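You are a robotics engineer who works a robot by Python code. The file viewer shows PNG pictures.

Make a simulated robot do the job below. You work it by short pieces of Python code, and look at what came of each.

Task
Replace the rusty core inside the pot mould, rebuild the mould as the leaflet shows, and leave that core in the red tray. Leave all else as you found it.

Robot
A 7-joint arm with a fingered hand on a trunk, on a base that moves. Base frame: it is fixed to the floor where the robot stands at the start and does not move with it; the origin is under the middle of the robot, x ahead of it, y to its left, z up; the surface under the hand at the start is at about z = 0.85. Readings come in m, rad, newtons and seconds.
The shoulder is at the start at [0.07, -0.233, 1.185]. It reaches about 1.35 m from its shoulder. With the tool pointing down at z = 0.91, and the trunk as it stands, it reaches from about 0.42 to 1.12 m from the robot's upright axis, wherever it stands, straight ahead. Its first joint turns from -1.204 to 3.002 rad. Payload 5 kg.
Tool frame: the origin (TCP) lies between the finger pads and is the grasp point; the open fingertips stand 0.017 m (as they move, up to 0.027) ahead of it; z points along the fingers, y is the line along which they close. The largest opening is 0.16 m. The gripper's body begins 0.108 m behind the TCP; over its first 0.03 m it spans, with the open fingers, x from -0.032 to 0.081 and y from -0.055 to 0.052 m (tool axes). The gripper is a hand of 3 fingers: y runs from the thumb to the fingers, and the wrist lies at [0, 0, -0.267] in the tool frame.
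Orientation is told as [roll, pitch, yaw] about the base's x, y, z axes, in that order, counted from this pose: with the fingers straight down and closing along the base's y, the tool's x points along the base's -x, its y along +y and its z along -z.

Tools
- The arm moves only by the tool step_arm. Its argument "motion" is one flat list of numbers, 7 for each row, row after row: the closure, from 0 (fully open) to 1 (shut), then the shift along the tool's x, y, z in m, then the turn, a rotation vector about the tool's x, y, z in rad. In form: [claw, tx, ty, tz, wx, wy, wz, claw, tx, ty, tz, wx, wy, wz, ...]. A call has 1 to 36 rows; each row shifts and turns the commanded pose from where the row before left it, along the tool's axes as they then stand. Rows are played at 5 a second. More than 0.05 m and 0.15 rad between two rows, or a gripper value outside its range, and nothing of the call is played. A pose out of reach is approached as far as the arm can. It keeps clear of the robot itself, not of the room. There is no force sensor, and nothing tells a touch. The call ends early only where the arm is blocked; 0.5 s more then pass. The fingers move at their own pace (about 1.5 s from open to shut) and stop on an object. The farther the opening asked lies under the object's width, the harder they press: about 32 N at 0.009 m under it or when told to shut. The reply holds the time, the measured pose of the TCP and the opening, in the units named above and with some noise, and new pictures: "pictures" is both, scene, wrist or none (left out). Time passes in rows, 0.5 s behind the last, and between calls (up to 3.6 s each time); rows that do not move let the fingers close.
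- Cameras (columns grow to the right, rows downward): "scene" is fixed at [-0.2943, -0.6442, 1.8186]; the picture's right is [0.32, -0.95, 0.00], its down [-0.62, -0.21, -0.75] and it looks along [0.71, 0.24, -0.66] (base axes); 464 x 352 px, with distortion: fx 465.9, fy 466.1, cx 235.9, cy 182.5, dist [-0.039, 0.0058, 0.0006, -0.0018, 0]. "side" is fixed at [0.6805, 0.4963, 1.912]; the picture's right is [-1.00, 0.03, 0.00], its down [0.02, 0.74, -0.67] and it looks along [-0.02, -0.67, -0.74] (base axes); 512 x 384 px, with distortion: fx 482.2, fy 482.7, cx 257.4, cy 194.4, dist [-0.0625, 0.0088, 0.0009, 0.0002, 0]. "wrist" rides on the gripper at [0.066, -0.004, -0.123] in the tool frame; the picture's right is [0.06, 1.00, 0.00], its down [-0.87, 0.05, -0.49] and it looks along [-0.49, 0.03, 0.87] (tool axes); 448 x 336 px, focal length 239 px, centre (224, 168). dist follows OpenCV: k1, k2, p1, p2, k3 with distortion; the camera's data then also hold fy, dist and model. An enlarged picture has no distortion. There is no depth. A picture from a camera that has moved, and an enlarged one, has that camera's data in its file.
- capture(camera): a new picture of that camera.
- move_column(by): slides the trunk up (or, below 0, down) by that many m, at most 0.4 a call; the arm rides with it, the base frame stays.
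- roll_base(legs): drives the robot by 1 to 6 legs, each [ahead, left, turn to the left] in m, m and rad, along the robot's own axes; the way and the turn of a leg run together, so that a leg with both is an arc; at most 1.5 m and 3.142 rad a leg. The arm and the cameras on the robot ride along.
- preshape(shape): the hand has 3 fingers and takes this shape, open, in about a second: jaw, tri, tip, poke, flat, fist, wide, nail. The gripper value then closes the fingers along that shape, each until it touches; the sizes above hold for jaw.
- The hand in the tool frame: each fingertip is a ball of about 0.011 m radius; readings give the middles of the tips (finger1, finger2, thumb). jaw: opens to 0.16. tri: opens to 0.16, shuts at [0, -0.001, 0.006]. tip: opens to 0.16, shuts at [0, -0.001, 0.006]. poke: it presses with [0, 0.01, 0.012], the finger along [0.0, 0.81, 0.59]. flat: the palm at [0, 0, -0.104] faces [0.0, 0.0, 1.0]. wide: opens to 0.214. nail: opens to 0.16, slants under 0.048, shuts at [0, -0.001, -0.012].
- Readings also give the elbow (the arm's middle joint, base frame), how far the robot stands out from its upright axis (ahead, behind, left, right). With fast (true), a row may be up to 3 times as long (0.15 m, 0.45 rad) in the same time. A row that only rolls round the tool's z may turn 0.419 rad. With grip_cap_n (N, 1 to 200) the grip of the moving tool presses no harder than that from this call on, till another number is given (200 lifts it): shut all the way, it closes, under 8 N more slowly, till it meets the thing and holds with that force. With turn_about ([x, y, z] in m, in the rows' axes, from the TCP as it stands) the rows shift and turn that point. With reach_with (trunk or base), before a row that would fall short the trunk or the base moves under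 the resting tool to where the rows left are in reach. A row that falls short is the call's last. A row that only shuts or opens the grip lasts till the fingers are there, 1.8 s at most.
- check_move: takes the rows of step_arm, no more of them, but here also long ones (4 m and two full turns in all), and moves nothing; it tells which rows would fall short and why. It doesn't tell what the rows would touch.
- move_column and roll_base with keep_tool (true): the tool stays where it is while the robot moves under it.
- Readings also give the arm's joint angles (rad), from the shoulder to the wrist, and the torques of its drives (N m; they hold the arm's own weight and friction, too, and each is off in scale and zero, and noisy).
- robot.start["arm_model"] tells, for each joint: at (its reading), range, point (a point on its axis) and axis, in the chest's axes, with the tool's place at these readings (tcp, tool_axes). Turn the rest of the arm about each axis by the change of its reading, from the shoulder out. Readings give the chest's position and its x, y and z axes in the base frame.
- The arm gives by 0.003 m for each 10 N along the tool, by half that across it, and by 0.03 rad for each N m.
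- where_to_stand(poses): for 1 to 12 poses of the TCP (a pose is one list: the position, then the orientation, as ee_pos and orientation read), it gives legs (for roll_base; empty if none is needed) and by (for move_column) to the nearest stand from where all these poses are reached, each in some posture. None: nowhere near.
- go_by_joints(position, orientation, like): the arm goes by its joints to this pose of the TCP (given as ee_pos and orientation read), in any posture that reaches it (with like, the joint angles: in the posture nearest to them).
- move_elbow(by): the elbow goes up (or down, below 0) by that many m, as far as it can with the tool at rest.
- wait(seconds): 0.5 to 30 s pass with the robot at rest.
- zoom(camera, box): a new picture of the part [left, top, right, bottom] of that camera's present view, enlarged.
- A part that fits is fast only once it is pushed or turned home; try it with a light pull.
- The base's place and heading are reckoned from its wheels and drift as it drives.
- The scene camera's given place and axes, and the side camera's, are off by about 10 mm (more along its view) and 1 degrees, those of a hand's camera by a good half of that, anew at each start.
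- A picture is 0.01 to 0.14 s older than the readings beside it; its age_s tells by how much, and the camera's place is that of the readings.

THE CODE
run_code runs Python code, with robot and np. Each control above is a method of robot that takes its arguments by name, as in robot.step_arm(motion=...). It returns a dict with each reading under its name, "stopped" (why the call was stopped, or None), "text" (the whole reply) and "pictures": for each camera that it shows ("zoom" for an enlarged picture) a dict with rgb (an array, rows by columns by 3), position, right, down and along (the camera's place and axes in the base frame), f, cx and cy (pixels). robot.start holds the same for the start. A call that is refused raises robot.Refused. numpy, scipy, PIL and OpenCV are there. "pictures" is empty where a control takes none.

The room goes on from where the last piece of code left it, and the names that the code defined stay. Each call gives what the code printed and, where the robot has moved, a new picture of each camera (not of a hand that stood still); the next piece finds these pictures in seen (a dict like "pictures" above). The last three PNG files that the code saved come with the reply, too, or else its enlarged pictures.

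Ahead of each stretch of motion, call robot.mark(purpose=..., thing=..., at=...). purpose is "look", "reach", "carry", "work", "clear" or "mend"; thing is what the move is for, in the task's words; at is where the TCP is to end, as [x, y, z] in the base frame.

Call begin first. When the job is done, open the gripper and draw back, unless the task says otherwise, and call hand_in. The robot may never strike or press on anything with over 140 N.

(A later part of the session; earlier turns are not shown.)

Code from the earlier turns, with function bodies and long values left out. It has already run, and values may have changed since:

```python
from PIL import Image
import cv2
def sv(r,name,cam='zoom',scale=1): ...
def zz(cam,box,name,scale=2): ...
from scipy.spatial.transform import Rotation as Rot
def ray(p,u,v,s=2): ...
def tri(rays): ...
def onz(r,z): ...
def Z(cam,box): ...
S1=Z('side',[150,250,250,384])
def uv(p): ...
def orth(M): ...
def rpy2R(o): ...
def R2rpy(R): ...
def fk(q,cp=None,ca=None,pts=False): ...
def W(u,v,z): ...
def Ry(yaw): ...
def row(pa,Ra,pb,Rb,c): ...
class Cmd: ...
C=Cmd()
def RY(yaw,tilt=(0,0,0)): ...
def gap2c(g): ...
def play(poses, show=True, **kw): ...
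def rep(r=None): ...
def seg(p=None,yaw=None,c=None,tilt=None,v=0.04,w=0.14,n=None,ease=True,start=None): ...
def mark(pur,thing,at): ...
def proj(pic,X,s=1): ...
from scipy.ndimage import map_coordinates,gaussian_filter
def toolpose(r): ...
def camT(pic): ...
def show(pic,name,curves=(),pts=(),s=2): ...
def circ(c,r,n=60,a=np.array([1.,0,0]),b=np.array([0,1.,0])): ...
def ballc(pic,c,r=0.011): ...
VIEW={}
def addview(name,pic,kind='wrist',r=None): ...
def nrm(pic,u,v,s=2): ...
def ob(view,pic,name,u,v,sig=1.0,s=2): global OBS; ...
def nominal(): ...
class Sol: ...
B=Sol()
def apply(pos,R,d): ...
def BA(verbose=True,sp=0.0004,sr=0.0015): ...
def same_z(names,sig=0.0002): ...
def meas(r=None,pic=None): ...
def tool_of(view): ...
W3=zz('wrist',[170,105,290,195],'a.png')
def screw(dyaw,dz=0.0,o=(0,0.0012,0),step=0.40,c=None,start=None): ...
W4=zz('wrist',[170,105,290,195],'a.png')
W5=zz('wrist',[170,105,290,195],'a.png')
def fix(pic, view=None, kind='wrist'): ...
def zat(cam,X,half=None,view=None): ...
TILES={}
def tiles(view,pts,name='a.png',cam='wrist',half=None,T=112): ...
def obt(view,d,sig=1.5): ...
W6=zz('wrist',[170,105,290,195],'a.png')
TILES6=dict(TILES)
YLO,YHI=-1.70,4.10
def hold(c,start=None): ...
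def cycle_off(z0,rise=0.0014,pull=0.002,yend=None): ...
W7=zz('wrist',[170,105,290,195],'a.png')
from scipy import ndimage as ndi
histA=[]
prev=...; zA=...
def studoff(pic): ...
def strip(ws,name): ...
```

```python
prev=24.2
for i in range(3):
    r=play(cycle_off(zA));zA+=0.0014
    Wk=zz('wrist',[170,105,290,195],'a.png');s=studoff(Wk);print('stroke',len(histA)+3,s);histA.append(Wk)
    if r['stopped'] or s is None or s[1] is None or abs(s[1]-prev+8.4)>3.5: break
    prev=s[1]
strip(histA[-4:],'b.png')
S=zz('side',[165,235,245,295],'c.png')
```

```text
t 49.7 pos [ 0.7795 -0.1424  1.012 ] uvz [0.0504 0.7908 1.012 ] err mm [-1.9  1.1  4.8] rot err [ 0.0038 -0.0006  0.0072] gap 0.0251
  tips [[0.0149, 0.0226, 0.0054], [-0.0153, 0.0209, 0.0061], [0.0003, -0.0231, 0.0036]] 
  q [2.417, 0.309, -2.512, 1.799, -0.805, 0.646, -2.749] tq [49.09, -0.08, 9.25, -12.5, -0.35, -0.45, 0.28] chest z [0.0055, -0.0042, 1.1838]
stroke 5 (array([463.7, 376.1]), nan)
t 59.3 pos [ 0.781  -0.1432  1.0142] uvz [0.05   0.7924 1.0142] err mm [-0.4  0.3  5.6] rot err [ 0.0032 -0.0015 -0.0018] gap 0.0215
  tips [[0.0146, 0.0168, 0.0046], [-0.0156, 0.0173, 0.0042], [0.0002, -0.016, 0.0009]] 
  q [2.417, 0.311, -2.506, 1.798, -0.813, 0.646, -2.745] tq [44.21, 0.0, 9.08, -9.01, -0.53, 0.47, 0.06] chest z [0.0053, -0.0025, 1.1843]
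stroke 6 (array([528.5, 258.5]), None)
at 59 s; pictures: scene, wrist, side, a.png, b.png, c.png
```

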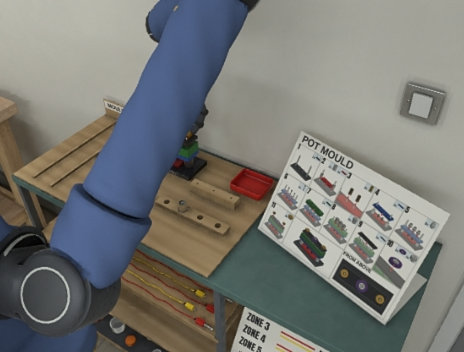

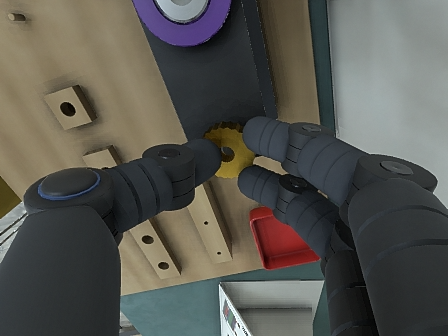

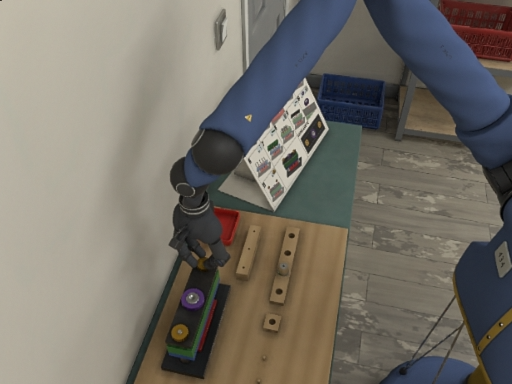

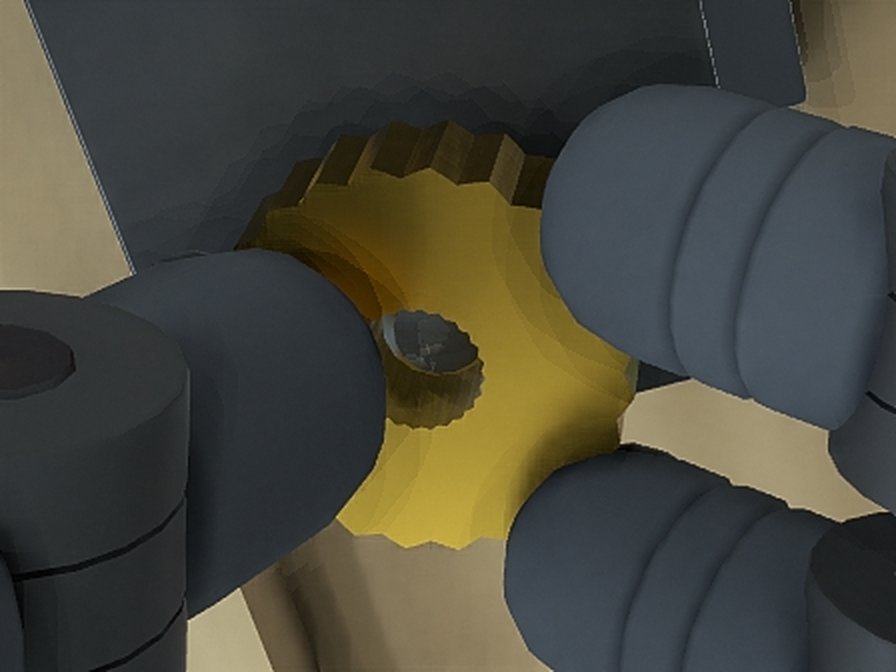

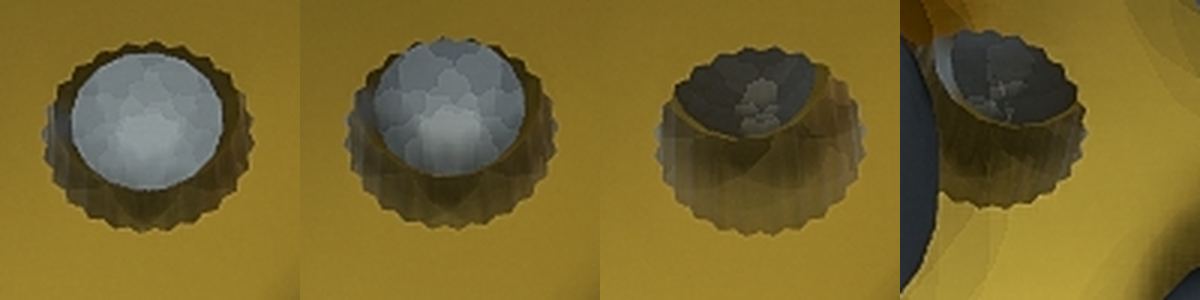

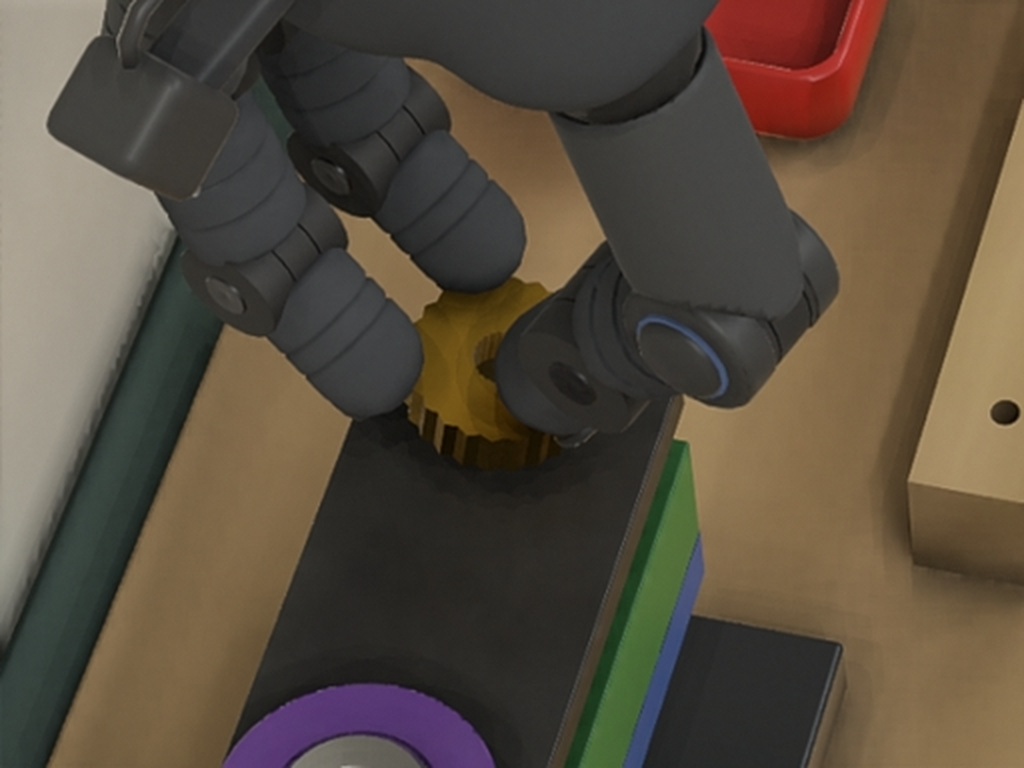

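```python
mark('mend','right-hand nut of the pot mould',C.p)
P=[(C.p+np.array([0,0,0.001]),C.yaw,C.tilt,gap2c(0.028)),(C.p+np.array([0,0,0.002]),C.yaw,C.tilt,gap2c(0.036)),(C.p+np.array([0,0,0.002]),C.yaw,C.tilt,gap2c(0.046))]
r=play(P)
W8=zz('wrist',[170,105,290,195],'a.png');addview('w8',W8,r=r)
S=zz('side',[165,235,245,295],'c.png')
```

```text
t 60.8 pos [ 0.7803 -0.142   1.0147] uvz [0.051  0.7915 1.0147] err mm [-1.1  1.5  4.1] rot err [ 0.0032 -0.0015 -0.0018] gap 0.0447
  tips [[0.0148, 0.0327, 0.0074], [-0.0145, 0.0327, 0.0071], [0.0001, -0.0335, 0.0048]] 
  q [2.395, 0.335, -2.459, 1.792, -0.871, 0.632, -2.768] tq [45.91, -1.08, 11.08, -11.92, 0.25, 0.04, 0.18] chest z [0.0057, -0.0036, 1.1848]
at 61 s; pictures: scene, wrist, side, a.png, c.png
```

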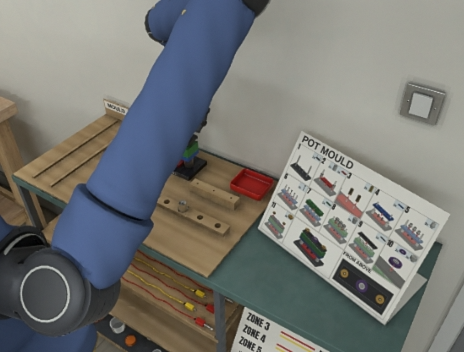

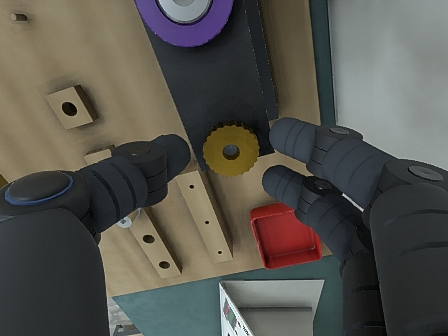

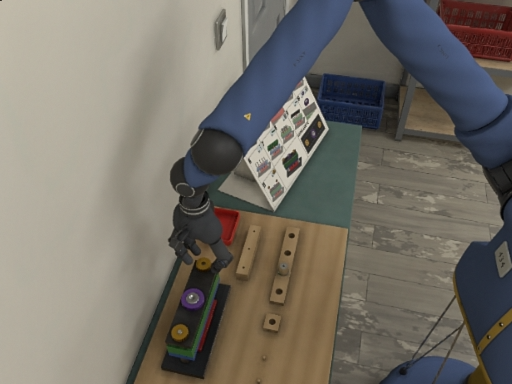

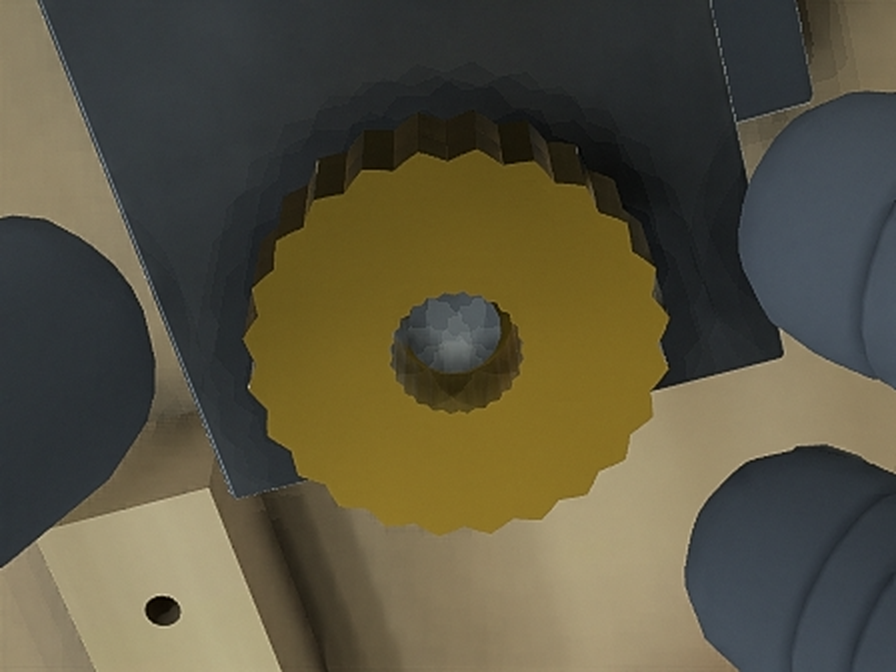

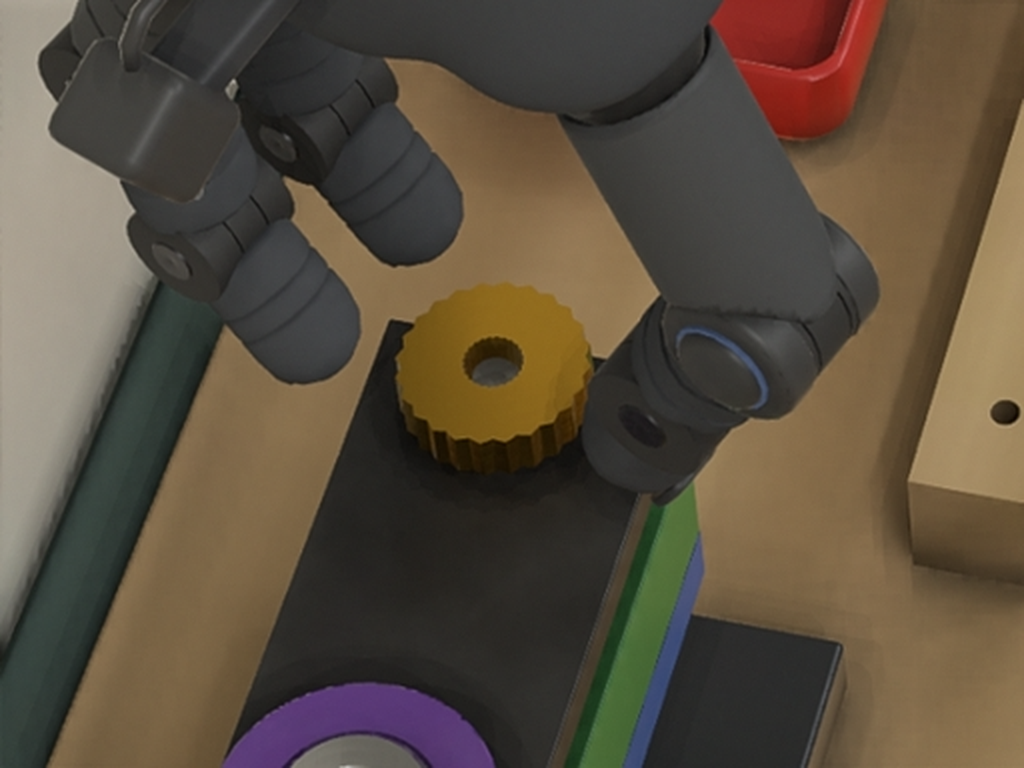

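```python
S1b=Z('side',[150,250,250,384])
def shift(a,b,box):
    x0,y0,x1,y1=box
    A=cv2.cvtColor(a['rgb'].astype(np.uint8),cv2.COLOR_RGB2GRAY).astype(np.float32)[y0:y1,x0:x1];Bm=cv2.cvtColor(b['rgb'].astype(np.uint8),cv2.COLOR_RGB2GRAY).astype(np.float32)[y0:y1,x0:x1]
    M=np.eye(2,3,dtype=np.float32)
    cc,M=cv2.findTransformECC(A,Bm,M,cv2.MOTION_TRANSLATION,(3,100,1e-6),None,3);return np.round(M[:,2],2),round(cc,3)
for n,bx in {'baseNB':(245,340,285,378),'baseFB':(135,320,170,355),'baseNA':(325,88,360,120),'ring':(200,120,275,180),'nutB':(170,205,230,268),'block':(430,172,495,240),'greenB':(215,285,255,322)}.items(): print(n,shift(S1,S1b,bx))
print('mm per px',1.1/S1['f']*1000)
ob('w8',W8,'topNA',234,497,3);ob('w8',W8,'topFA',783,356,3);ob('w8',W8,'baseFA',811,102,3);ob('w8',W8,'pin3',163,611,2)
tiles('w8',{n:B.X[n] for n in ['peg1','block','rack2','rack1','pin1','pin2']},'t.png')
```

```text
baseNB (array([ 0.02, -0.75], dtype=float32), 0.999)
baseFB (array([ 0.33, -0.62], dtype=float32), 0.995)
baseNA (array([-0.61, -0.71], dtype=float32), 0.999)
ring (array([-0.25, -0.24], dtype=float32), 0.974)
nutB (array([-0.02, -0.65], dtype=float32), 0.998)
block (array([-0.11, -0.23], dtype=float32), 0.99)
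greenB (array([ 0.02, -0.71], dtype=float32), 0.998)
mm per px 0.8077544426494346
at 61 s; pictures: t.png
```

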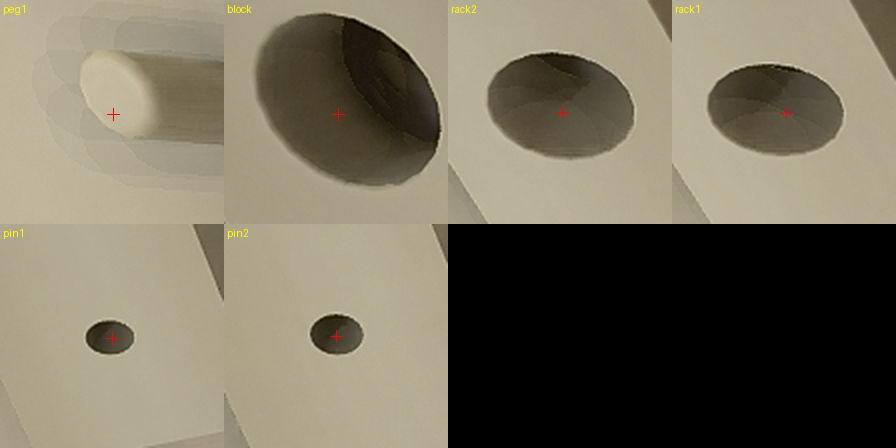

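```python
obt('w8',{'peg1':(116,94),'block':(348,100),'rack2':(561,105),'rack1':(776,110),'pin1':(110,337),'pin2':(337,334)},2)
P=seg(C.p+np.array([0,0,-0.0092]),c=gap2c(0.038),n=2,ease=False)
P+=hold(1.0,P[-1])
r=play(P,grip_cap_n=18)
W9=zz('wrist',[170,105,290,195],'a.png');print(studoff(W9))
S=zz('side',[165,235,245,295],'c.png')
```

```text
t 62.6 pos [ 0.7792 -0.1433  1.0061] uvz [0.0495 0.7907 1.0061] err mm [-2.2  0.2  4.7] rot err [ 0.0032 -0.0015 -0.0018] gap 0.0238
  tips [[0.0155, 0.0226, 0.0071], [-0.0151, 0.0211, 0.0057], [-0.0001, -0.0241, 0.0059]] 
  q [2.354, 0.368, -2.407, 1.796, -0.934, 0.595, -2.787] tq [47.63, -0.24, 12.84, -9.26, -0.12, 0.06, 0.23] chest z [0.0059, -0.0037, 1.1848]
(array([463.7, 378.5]), 18.8)
at 63 s; pictures: scene, wrist, side, a.png, c.png
```

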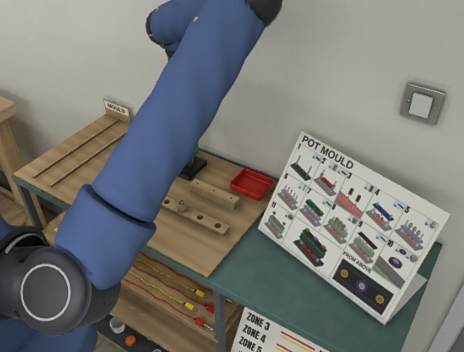

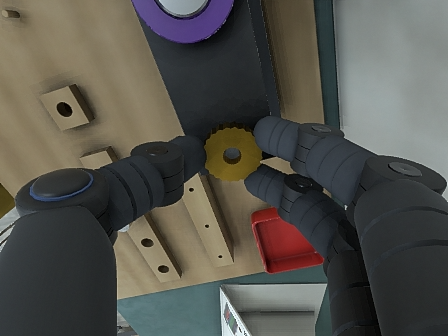

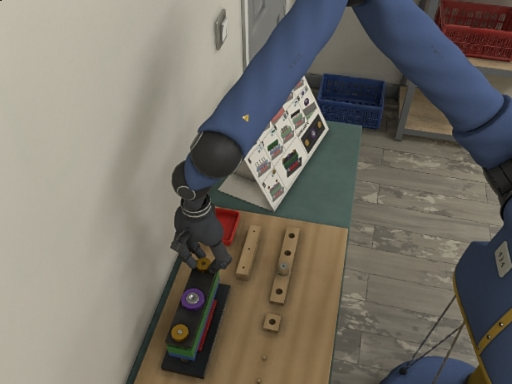

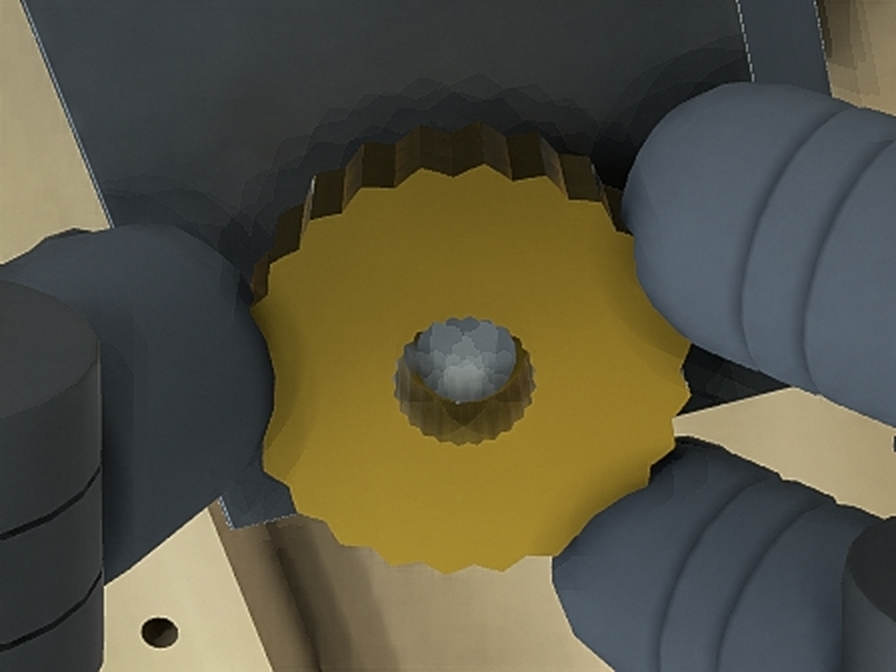

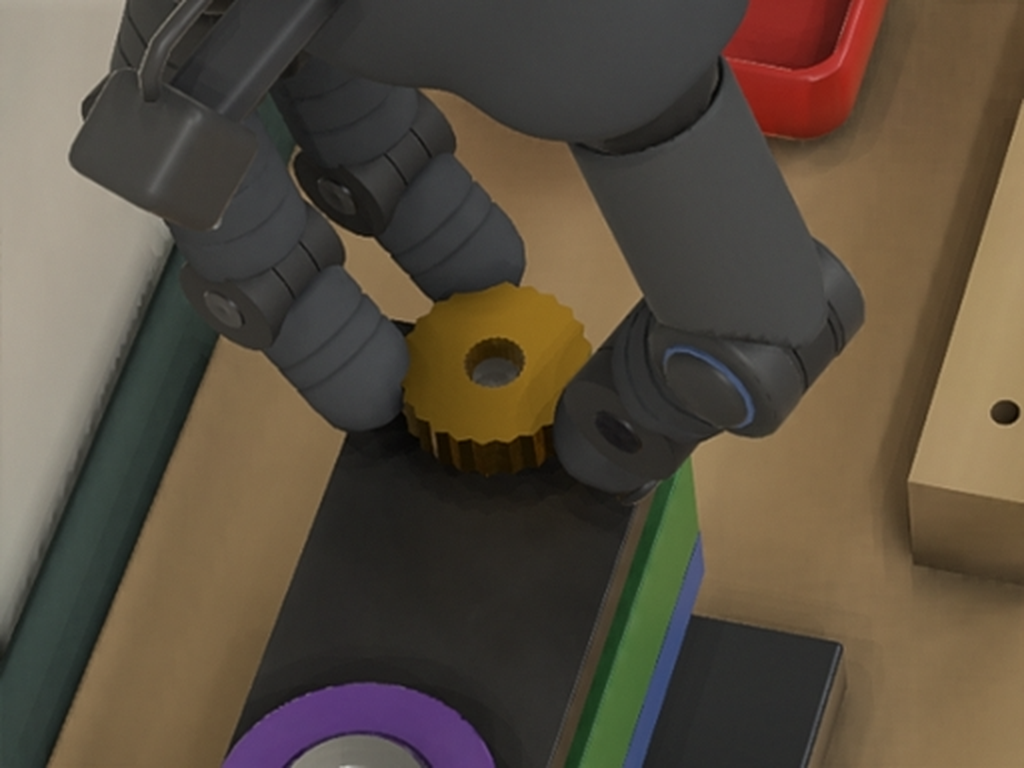

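```python
mark('carry','right-hand nut of the pot mould',[0.65,0.029,0.876])
r=play(seg(C.p+np.array([0,0,0.028]),v=0.008))
W10=zz('wrist',[170,105,290,195],'a.png');addview('w10',W10,r=r)
S=zz('side',[175,240,235,285],'c.png')
Sc=zz('scene',[160,110,220,155],'b.png')
```

```text
t 64.0 pos [ 0.7797 -0.1413  1.0339] uvz [0.0515 0.7907 1.0339] err mm [-1.7  2.2  4.5] rot err [ 0.0032 -0.0015 -0.0018] gap 0.0231
  tips [[0.0155, 0.0226, 0.0071], [-0.0151, 0.0211, 0.0057], [0.0, -0.0228, 0.0047]] 
  q [2.356, 0.387, -2.346, 1.773, -1.016, 0.616, -2.824] tq [48.18, -0.6, 13.02, -10.22, -0.01, 0.07, 0.14] chest z [0.0058, -0.0038, 1.1849]
at 64 s; pictures: scene, wrist, side, a.png, c.png, b.png
```

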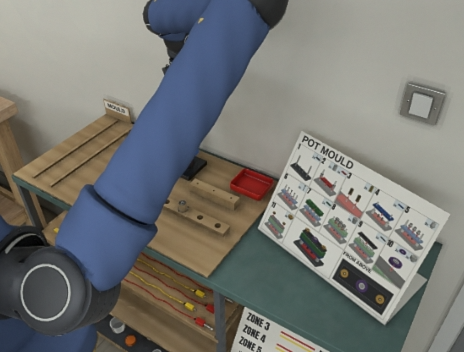

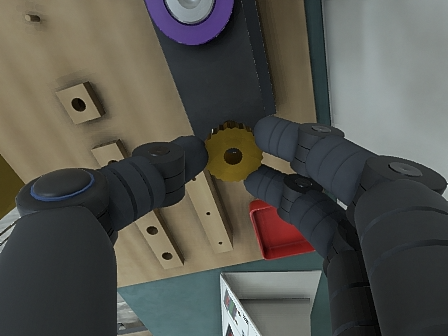

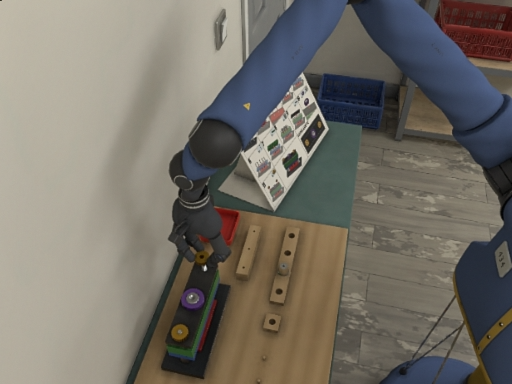

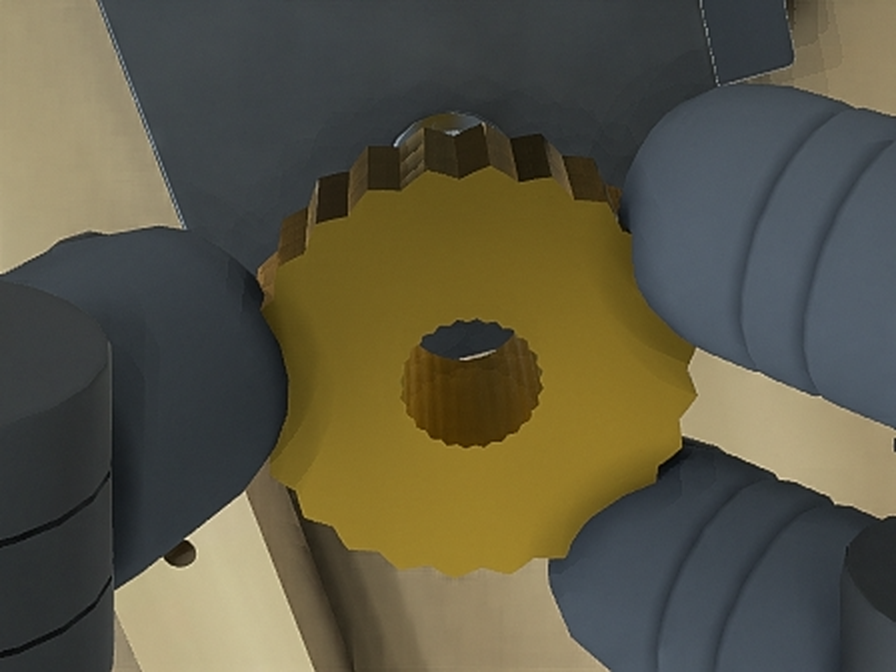

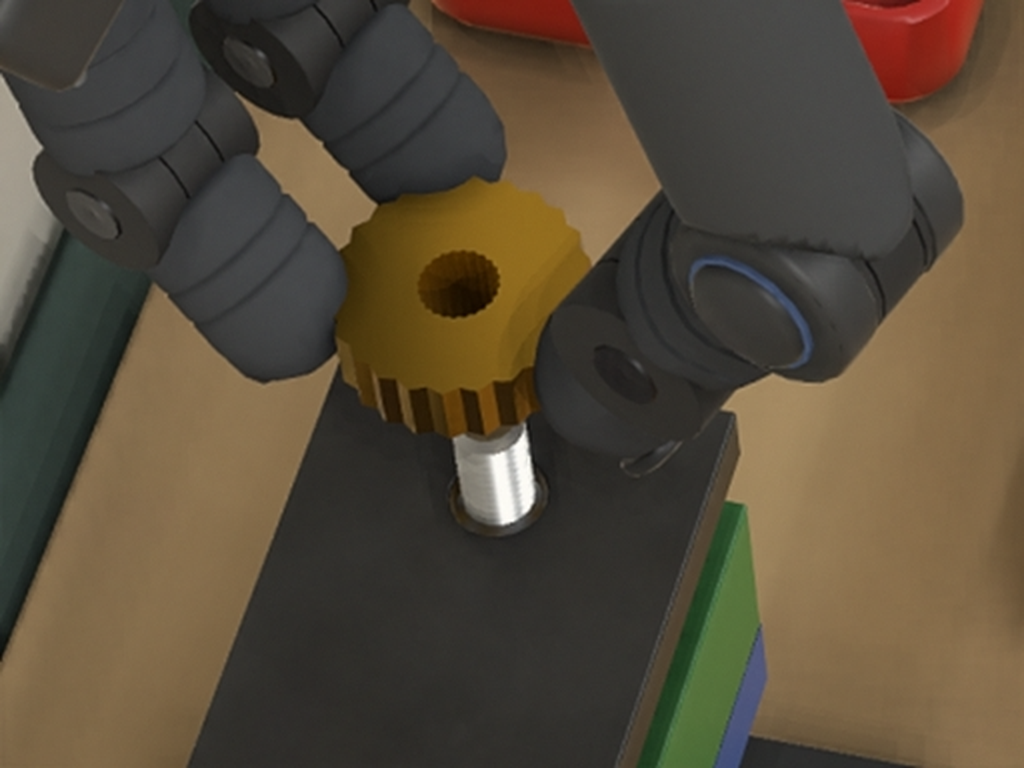

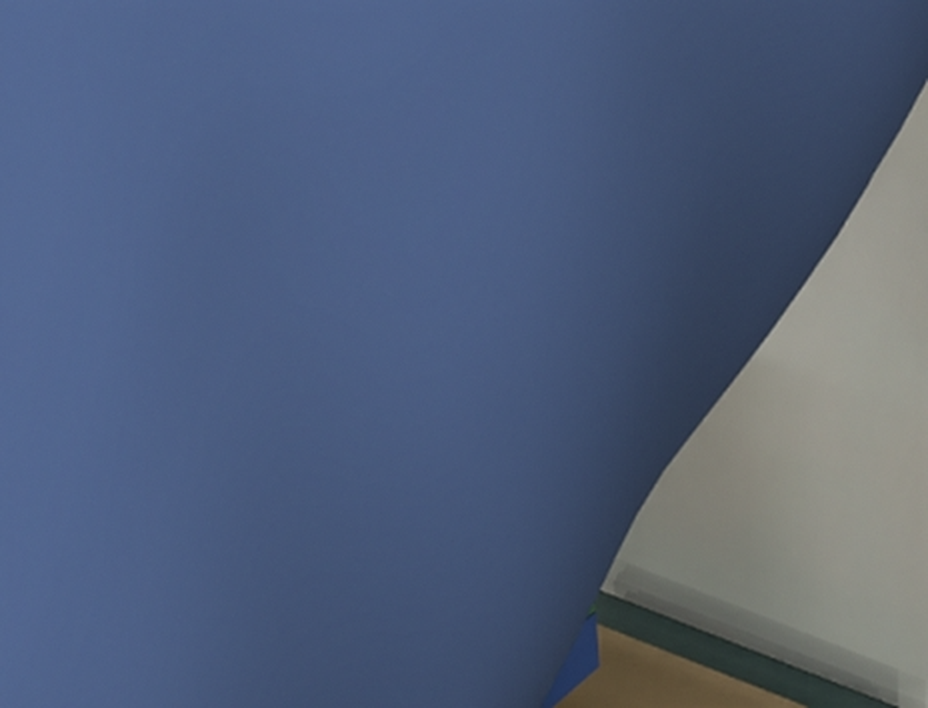

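```python
BA(False,sr=np.array([.0015,.0015,.005]),sp=0.0006)
print({k:(B.X[k],uv(B.X[k])[:2]) for k in ['peg1','peg2','studA','studB']},B.he)
def path(pts,yaw=None,c=None,tilt=None,v=0.04,w=0.3,rad=0.03,start=None,yspan=(0,1),cspan=(0,1),vend=None,acc=0.012):
    pa,ya,ta,ca=start or (C.p,C.yaw,C.tilt,C.c)
    yb=ya if yaw is None else yaw;cb=ca if c is None else c;tb=ta if tilt is None else np.array(tilt,float)
    Q=[np.array(pa,float)]+[np.array(p,float) for p in pts];D=[Q[0]]
    for i in range(1,len(Q)-1):
        a,b,cn=Q[i-1],Q[i],Q[i+1];l1=np.linalg.norm(b-a);l2=np.linalg.norm(cn-b)
        r1=min(rad,l1*(1 if i==1 else .5)*.999);r2=min(rad,l2*(1 if i==len(Q)-2 else .5)*.999);rr=min(r1,r2)
        s=b+(a-b)/l1*rr;e=b+(cn-b)/l2*rr
        for t in np.linspace(0,1,15): D.append((1-t)**2*s+2*t*(1-t)*b+t*t*e)
    D.append(Q[-1]);D=np.array(D);S=np.r_[0,np.cumsum(np.linalg.norm(np.diff(D,axis=0),axis=1))];L=S[-1]
    if abs(yb-ya)>1e-6: v=min(v,w*L*(yspan[1]-yspan[0])/abs(yb-ya)/1.25)
    # speed profile
    n=1
    while True:
        st_=np.minimum(v,acc*np.minimum(np.arange(n)+0.7,(np.arange(n)[::-1]+0.5)*(1 if vend is None else vend)))
        if st_.sum()>=L: break
        n+=1
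    ss=np.cumsum(st_)/st_.sum();out=[]
    def tz(s): return (s*s/(2*.2*.8) if s<.2 else (1-(1-s)**2/(2*.2*.8) if s>.8 else (s-.1)/.8))
    for s in ss:
        p=np.array([np.interp(s*L,S,D[:,k]) for k in range(3)])
        sy=tz(float(np.clip((s-yspan[0])/(yspan[1]-yspan[0]),0,1)));sc=float(np.clip((s-cspan[0])/(cspan[1]-cspan[0]),0,1))
        out.append((p,ya+(yb-ya)*sy,ta+(tb-ta)*sy,ca+(cb-ca)*sc))
    return out
def camtool():
    return apply(B.tn,B.Rn,B.he)
def intool(pic,u,v,z,s=2):
    t,R=camtool();d=R@np.array([*nrm(pic,u,v,s),1]);return t+d*(z-t[2])/d[2]
def tcp_now(pic=None):
    # fuse the reading with the camera's pose
    p,R=toolpose(C.r)
    pic=robot.capture(camera='wrist')['pictures']['wrist'];pos,Rc=camT(pic);Rt=Rc@B.Rn.T
    return (p+pos-Rt@B.tn)/2
nutin=intool(W10,472,383.5,0.001);print('nut in tool',nutin)
OFF=np.array([0.0016,-0.0016,-0.0042])
YP=np.pi/2-np.radians(14.7)
pg=B.X['peg2'];tgt=np.array([pg[0],pg[1],0.945])-Ry(YP)@np.array([nutin[0],nutin[1],0])+OFF
mark('carry','right-hand nut of the pot mould',[pg[0],pg[1],0.876])
P=path([[tgt[0]+0.01,tgt[1]-0.02,1.03],tgt],yaw=YP,rad=0.08,yspan=(0,0.9));print(len(P))
try: r=play(P)
except robot.Refused as e: print(e)
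W11=zz('wrist',[170,85,290,175],'a.png');addview('w11',W11,r=C.r)
W11f=zz('wrist',[0,0,448,336],'b.png')
Sc=zz('scene',[90,140,170,200],'c.png')
```

```text
{'peg1': (array([0.6499, 0.0288, 0.8735]), array([0.1852, 0.6237])), 'peg2': (array([0.664 , 0.082 , 0.8734]), array([0.2402, 0.6244])), 'studA': (array([ 0.7814, -0.1414,  1.001 ]), array([0.0518, 0.7924])), 'studB': (array([0.8251, 0.0228, 1.0009]), array([0.2217, 0.795 ]))} [-0.0039  0.004   0.0033  0.0091  0.0031 -0.0011]
nut in tool [0.0018 0.0026 0.001 ]
15
row 3 steps farther than a row can; nothing moved
at 64 s; pictures: scene, wrist, side, a.png, b.png, c.png
```

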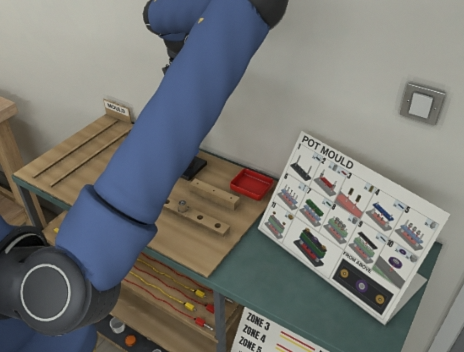

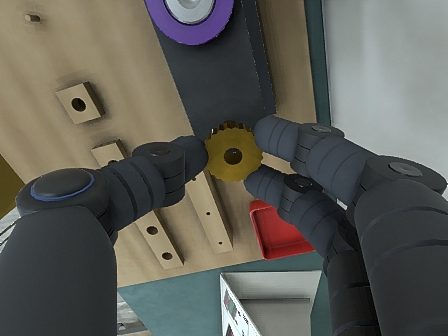

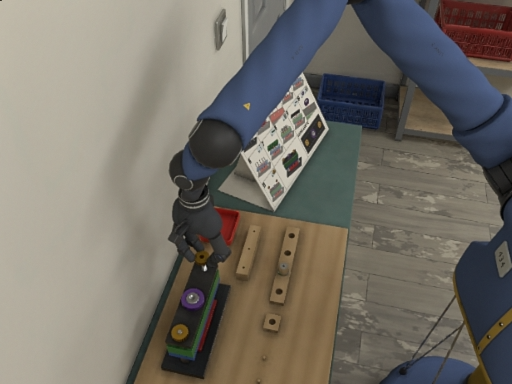

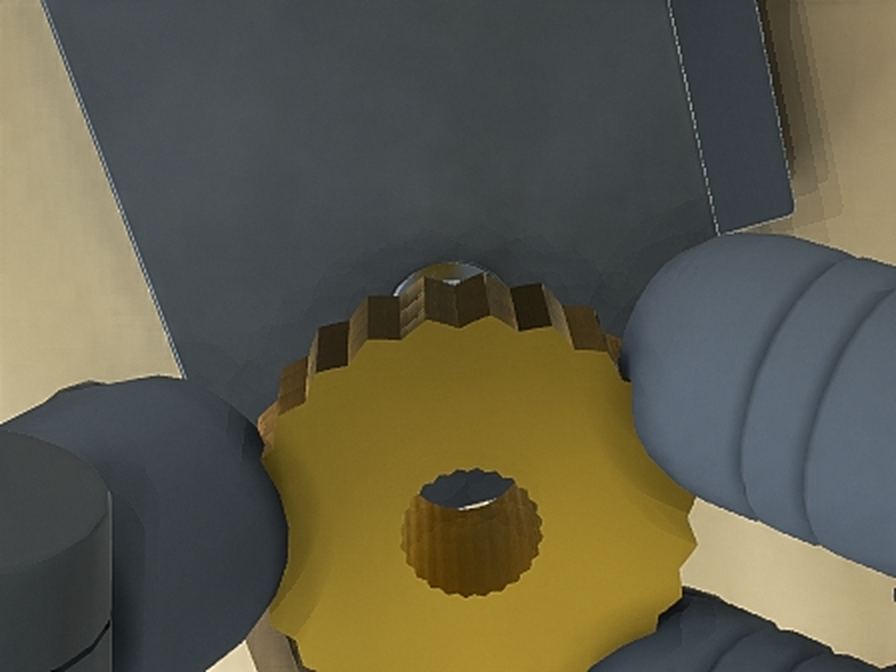

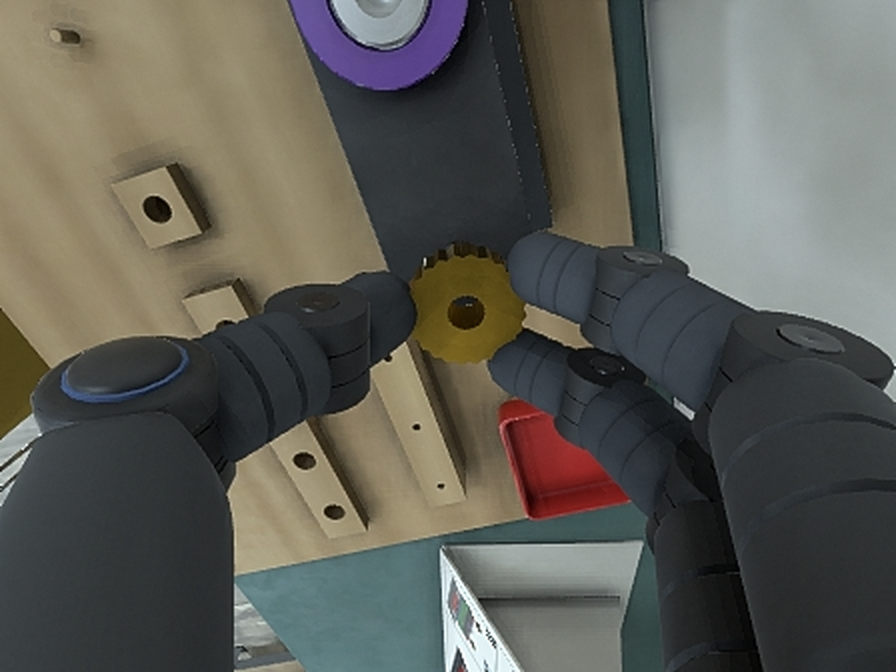

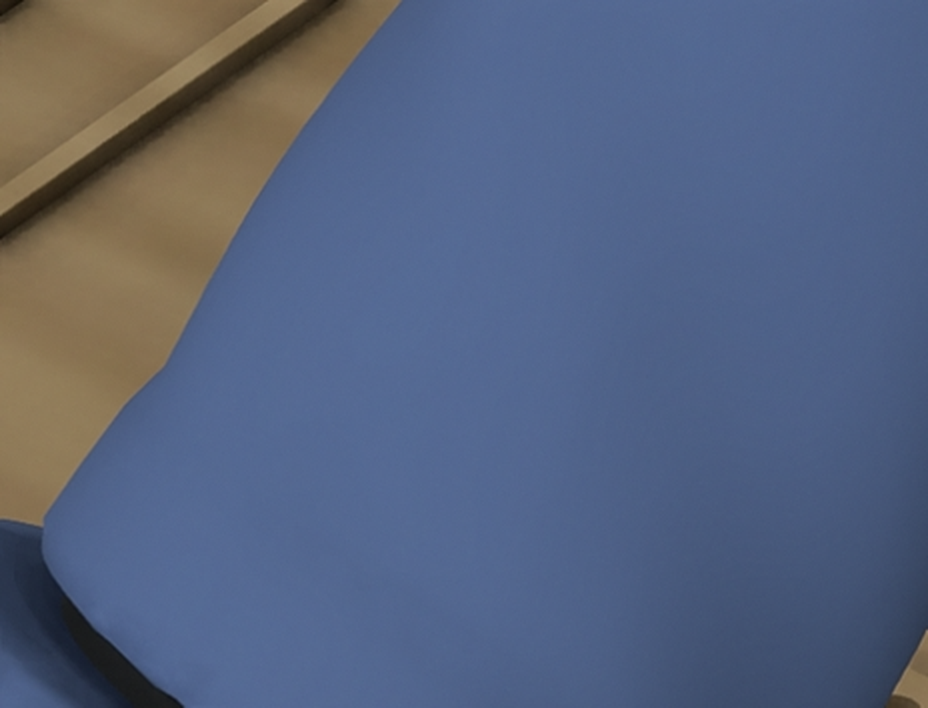

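```python
del VIEW['w11']
tiles('w10',{n:B.X[n] for n in ['peg1','block','rack2','rack1','pin1','pin2','baseFA']},'t.png');TILES10=dict(TILES)
def safe(P):
    # split rows that are too long
    out=[];prev=(C.p,C.yaw,C.tilt,C.c)
    for q in P:
        d=np.linalg.norm(q[0]-prev[0]);a=abs(q[1]-prev[1])
        n=max(1,int(np.ceil(d/0.049)),int(np.ceil(a/0.149)) if d>0.0015 else int(np.ceil(a/0.418)))
        for i in range(1,n+1): out.append(tuple(x+(y-x)*i/n for x,y in zip(prev,q)))
        prev=q
    return out
P=safe(path([[tgt[0]+0.01,tgt[1]-0.02,1.03],tgt],yaw=YP,rad=0.08,w=0.14));print(len(P))
r=play(P)
W11=zz('wrist',[170,85,290,175],'a.png');addview('w11',W11,r=C.r)
W11f=zz('wrist',[0,0,448,336],'b.png')
```

```text
26
t 69.5 pos [0.669  0.0832 0.9422] uvz [0.2426 0.629  0.9422] err mm [0.5 1.7 1.4] rot err [-0.0001  0.0029  0.0018] gap 0.0231
  tips [[0.0155, 0.0226, 0.0071], [-0.0151, 0.0211, 0.0057], [0.0, -0.0228, 0.0047]] 
  q [2.054, 0.213, -1.923, 1.876, -1.201, 0.38, 0.333] tq [50.27, 7.17, 16.99, -6.42, 0.1, -0.06, 0.16] chest z [0.007, -0.003, 1.183]
at 70 s; pictures: scene, wrist, side, t.png, a.png, b.png
```

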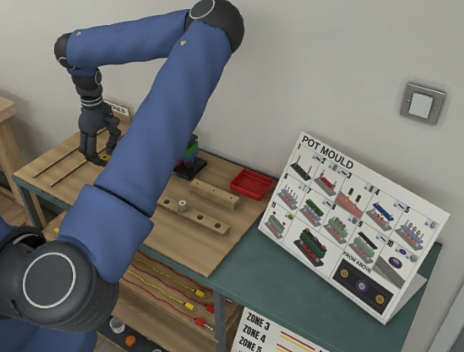

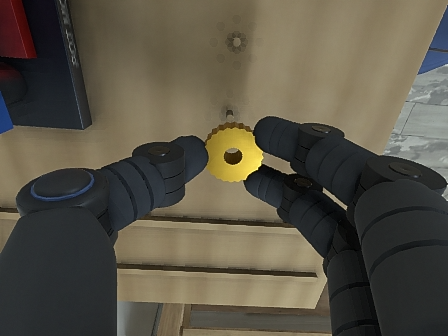

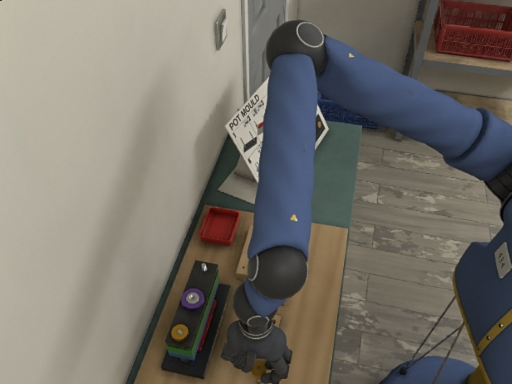

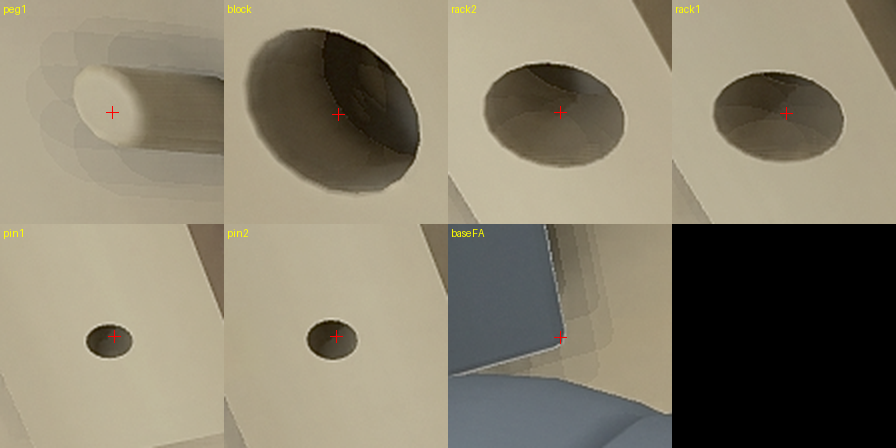

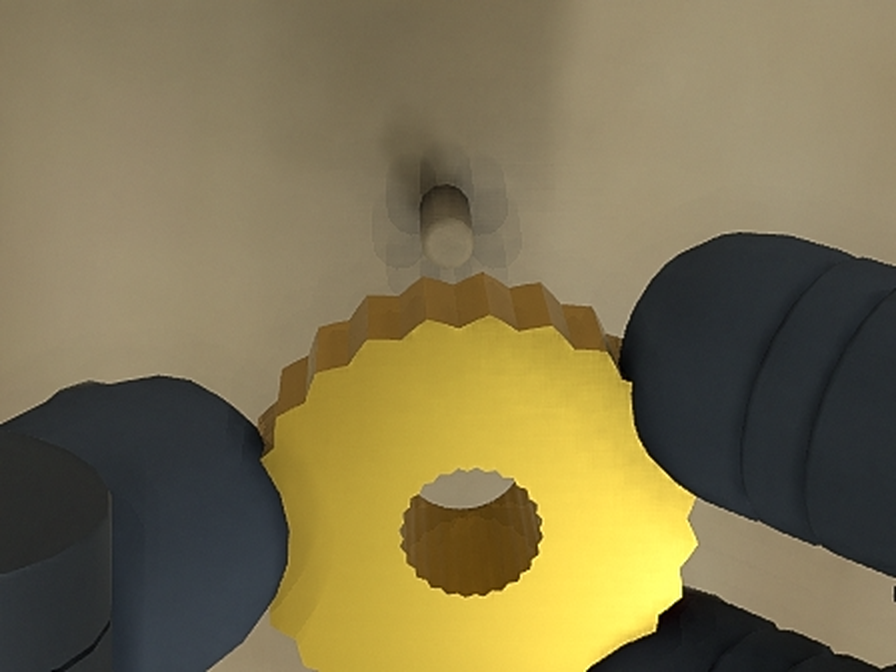

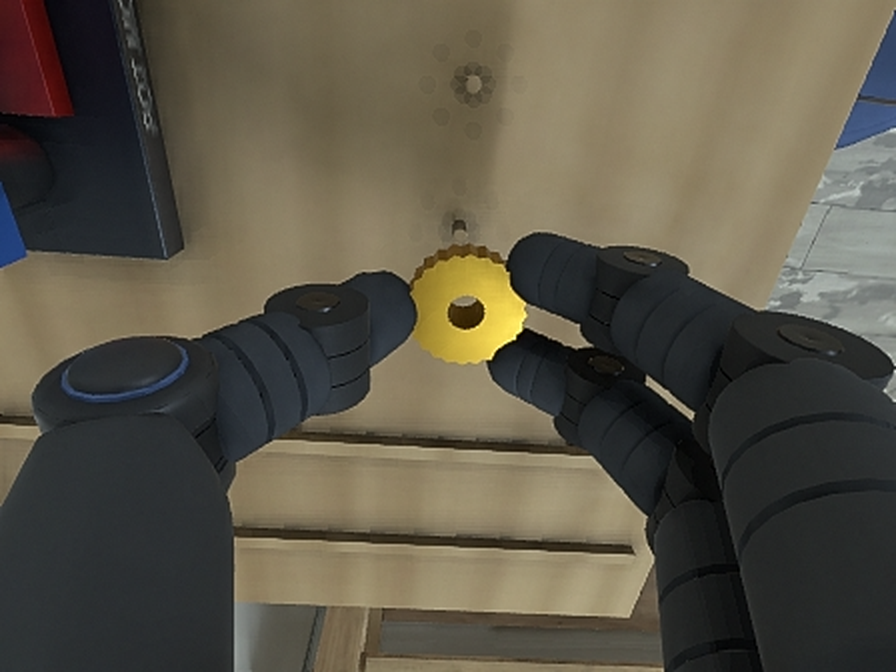

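```python
TILES.clear();TILES.update(TILES10)
obt('w10',{'peg1':(106,105),'block':(333,111),'rack2':(554,115),'rack1':(778,117),'pin1':(109,341),'pin2':(332,340),'baseFA':(565,345)},2)
ob('w11',W11,'peg2',448,243,1.5);ob('w11',W11f,'peg1',473,84,1);ob('w11',W11f,'baseNB',167,259,1.2)
SR=np.array([.0015,.0015,.005])
BA(sr=SR,sp=0.0006)
pt,Rt=tool_of('w11');print('tool',pt,'reading',C.r['ee_pos'],'peg in tool',Rt.T@(B.X['peg2']-pt),'tilt',Rot.from_matrix(Rt@Ry(C.yaw).T).as_rotvec())
f=fix(W11,'w11');o,d=ray(f,444,208);X=B.X['peg2'];t=((X-o)[:2]@d[:2])/(d[:2]@d[:2]);print('peg foot z',(o+t*d)[2])
f=fix(W11f,'w11')
for q in [(183,249),(300,433),(570,448),(240,537),(632,548),(634,553)]: print(q,uv(onz(ray(f,*q),0.8595)))
```

```text
he [-0.0036  0.0039  0.0041  0.009   0.0023 -0.0001] sd [0.0003 0.0005 0.001  0.0014 0.0016 0.0026]
side [ 0.0027 -0.0108 -0.0001  0.0018  0.0006  0.0094] scene [-0.0023 -0.004   0.0121  0.0032  0.0137  0.0154]
    studA [ 0.7815 -0.1416  1.0009] uv [0.0517 0.7926] sd mm [0.2 0.3 1.1]
   baseNA [ 0.7249 -0.1619  0.8756] uv [0.0183 0.7425] sd mm [0.3 0.3 1.3]
   baseNB [0.786  0.0675 0.8756] uv [0.2557 0.7463] sd mm [0.6 0.6 1.3]
     peg1 [0.6509 0.0282 0.8741] uv [0.1849 0.6247] sd mm [0.5 0.5 1.3]
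     peg2 [0.6651 0.0811 0.874 ] uv [0.2396 0.6257] sd mm [0.6 0.6 1.3]
    block [ 0.6276 -0.0586  0.8739] uv [0.0949 0.6231] sd mm [0.5 0.4 1.3]
    rack4 [ 0.6052 -0.141   0.8737] uv [0.0096 0.6213] sd mm [0.5 0.5 1.3]
  newcore [ 0.59   -0.1988  0.8999] uv [-0.0502  0.6206] sd mm [0.6 0.6 1.3]
    rack2 [ 0.5745 -0.2567  0.8736] uv [-0.1101  0.6195] sd mm [0.7 0.6 1.3]
    rack1 [ 0.5593 -0.3144  0.8737] uv [-0.1698  0.6188] sd mm [0.8 0.8 1.3]
     pin1 [ 0.6609 -0.3212  0.8898] uv [-0.1518  0.7189] sd mm [0.6 0.7 1.3]
     pin2 [ 0.6763 -0.2634  0.8899] uv [-0.0919  0.7199] sd mm [0.5 0.5 1.3]
     pin3 [ 0.6918 -0.2055  0.8899] uv [-0.032  0.721] sd mm [0.4 0.4 1.3]
    topNA [ 0.7496 -0.1537  0.9822] uv [0.0322 0.7646] sd mm [0.3 0.3 1.1]
    topFA [ 0.8033 -0.1678  0.9824] uv [0.0315 0.82  ] sd mm [0.3 0.3 1.1]
    studB [0.8253 0.0218 1.0008] uv [0.2209 0.7955] sd mm [0.5 0.6 1.1]
    topNB [0.8034 0.0481 0.9824] uv [0.241  0.7679] sd mm [0.6 0.6 1.1]
    topFB [0.857  0.0341 0.9824] uv [0.2404 0.8233] sd mm [0.6 0.7 1.1]
   baseFA [ 0.8207 -0.1876  0.8757] uv [0.0165 0.8417] sd mm [0.4 0.4 1.3]
   baseFB [0.8818 0.0432 0.8757] uv [0.2553 0.8451] sd mm [0.7 0.7 1.3]
big [('w0', 'baseNA', 4.9)]
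w0 [ 0.2  0.4 -0.1  1.9 -1.1  1.8]; w1 [ 0.3 -0.4  0.  -1.4 -0.2  5.5]; w2 [-0.9 -0.2  0.2  0.1  0.3  2.9]; w3 [ 0.7 -0.1  0.2 -0.1  0.5 -0.5]; w4 [ 0.3 -0.   0.1  0.4  0.4 -7. ]; w5 [  0.1  -1.1  -0.2  -2.9  -0.4 -17.3]; w6 [-0.1  0.6 -0.1  2.5  1.   0.5]; w8 [-0.3  0.1  0.2 -0.5 -0.1  3.1]; w10 [ 0.   0.2 -0.7 -0.4 -0.2  2.9]; w11 [-0.4  0.4  0.2  0.1  0.   0.6]; 
tool [0.6686 0.0842 0.9431] reading [0.669, 0.0832, 0.9422] peg in tool [0.0036 0.0023 0.0691] tilt [-0.0027  0.0054  0.0027]
peg foot z 0.8601865407340153
(183, 249) [0.2565 0.7475 0.8595]
(300, 433) [0.3593 0.7057 0.8595]
(570, 448) [0.3627 0.5553 0.8595]
(240, 537) [0.446  0.7515 0.8595]
(632, 548) [0.445  0.5    0.8595]
(634, 553) [0.4498 0.4975 0.8595]
at 70 s; pictures: none, as the robot has not moved
```

```python
nb=pt+Rt@np.array([nutin[0],nutin[1],0.017])
d=np.array([*(B.X['peg2']-nb)[:2],0.8800-pt[2]]);print(d)
P=safe(path([C.p+d*np.array([1,1,0.5]),C.p+d],v=0.015,rad=0.01,acc=0.006))
r=play(P)
W12=zz('wrist',[170,105,290,195],'a.png');addview('w12',W12,r=C.r)
Sc=zz('scene',[80,150,140,195],'c.png')
S=zz('side',[225,330,297,384],'b.png')
```

```text
[-0.0005 -0.0019 -0.0631]
t 71.4 pos [0.6668 0.0801 0.8804] uvz [0.239  0.6276 0.8804] err mm [-1.2  0.5  2.7] rot err [-0.0003  0.002   0.0018] gap 0.0231
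  tips [[0.0155, 0.0226, 0.0071], [-0.0151, 0.0211, 0.0057], [0.0, -0.0228, 0.0047]] 
  q [1.977, 0.204, -1.967, 1.885, -1.161, 0.286, 0.342] tq [50.44, 6.61, 16.24, -4.35, 0.25, 0.17, 0.29] chest z [0.0054, -0.0017, 1.1861]
at 71 s; pictures: scene, wrist, side, a.png, c.png, b.png
```

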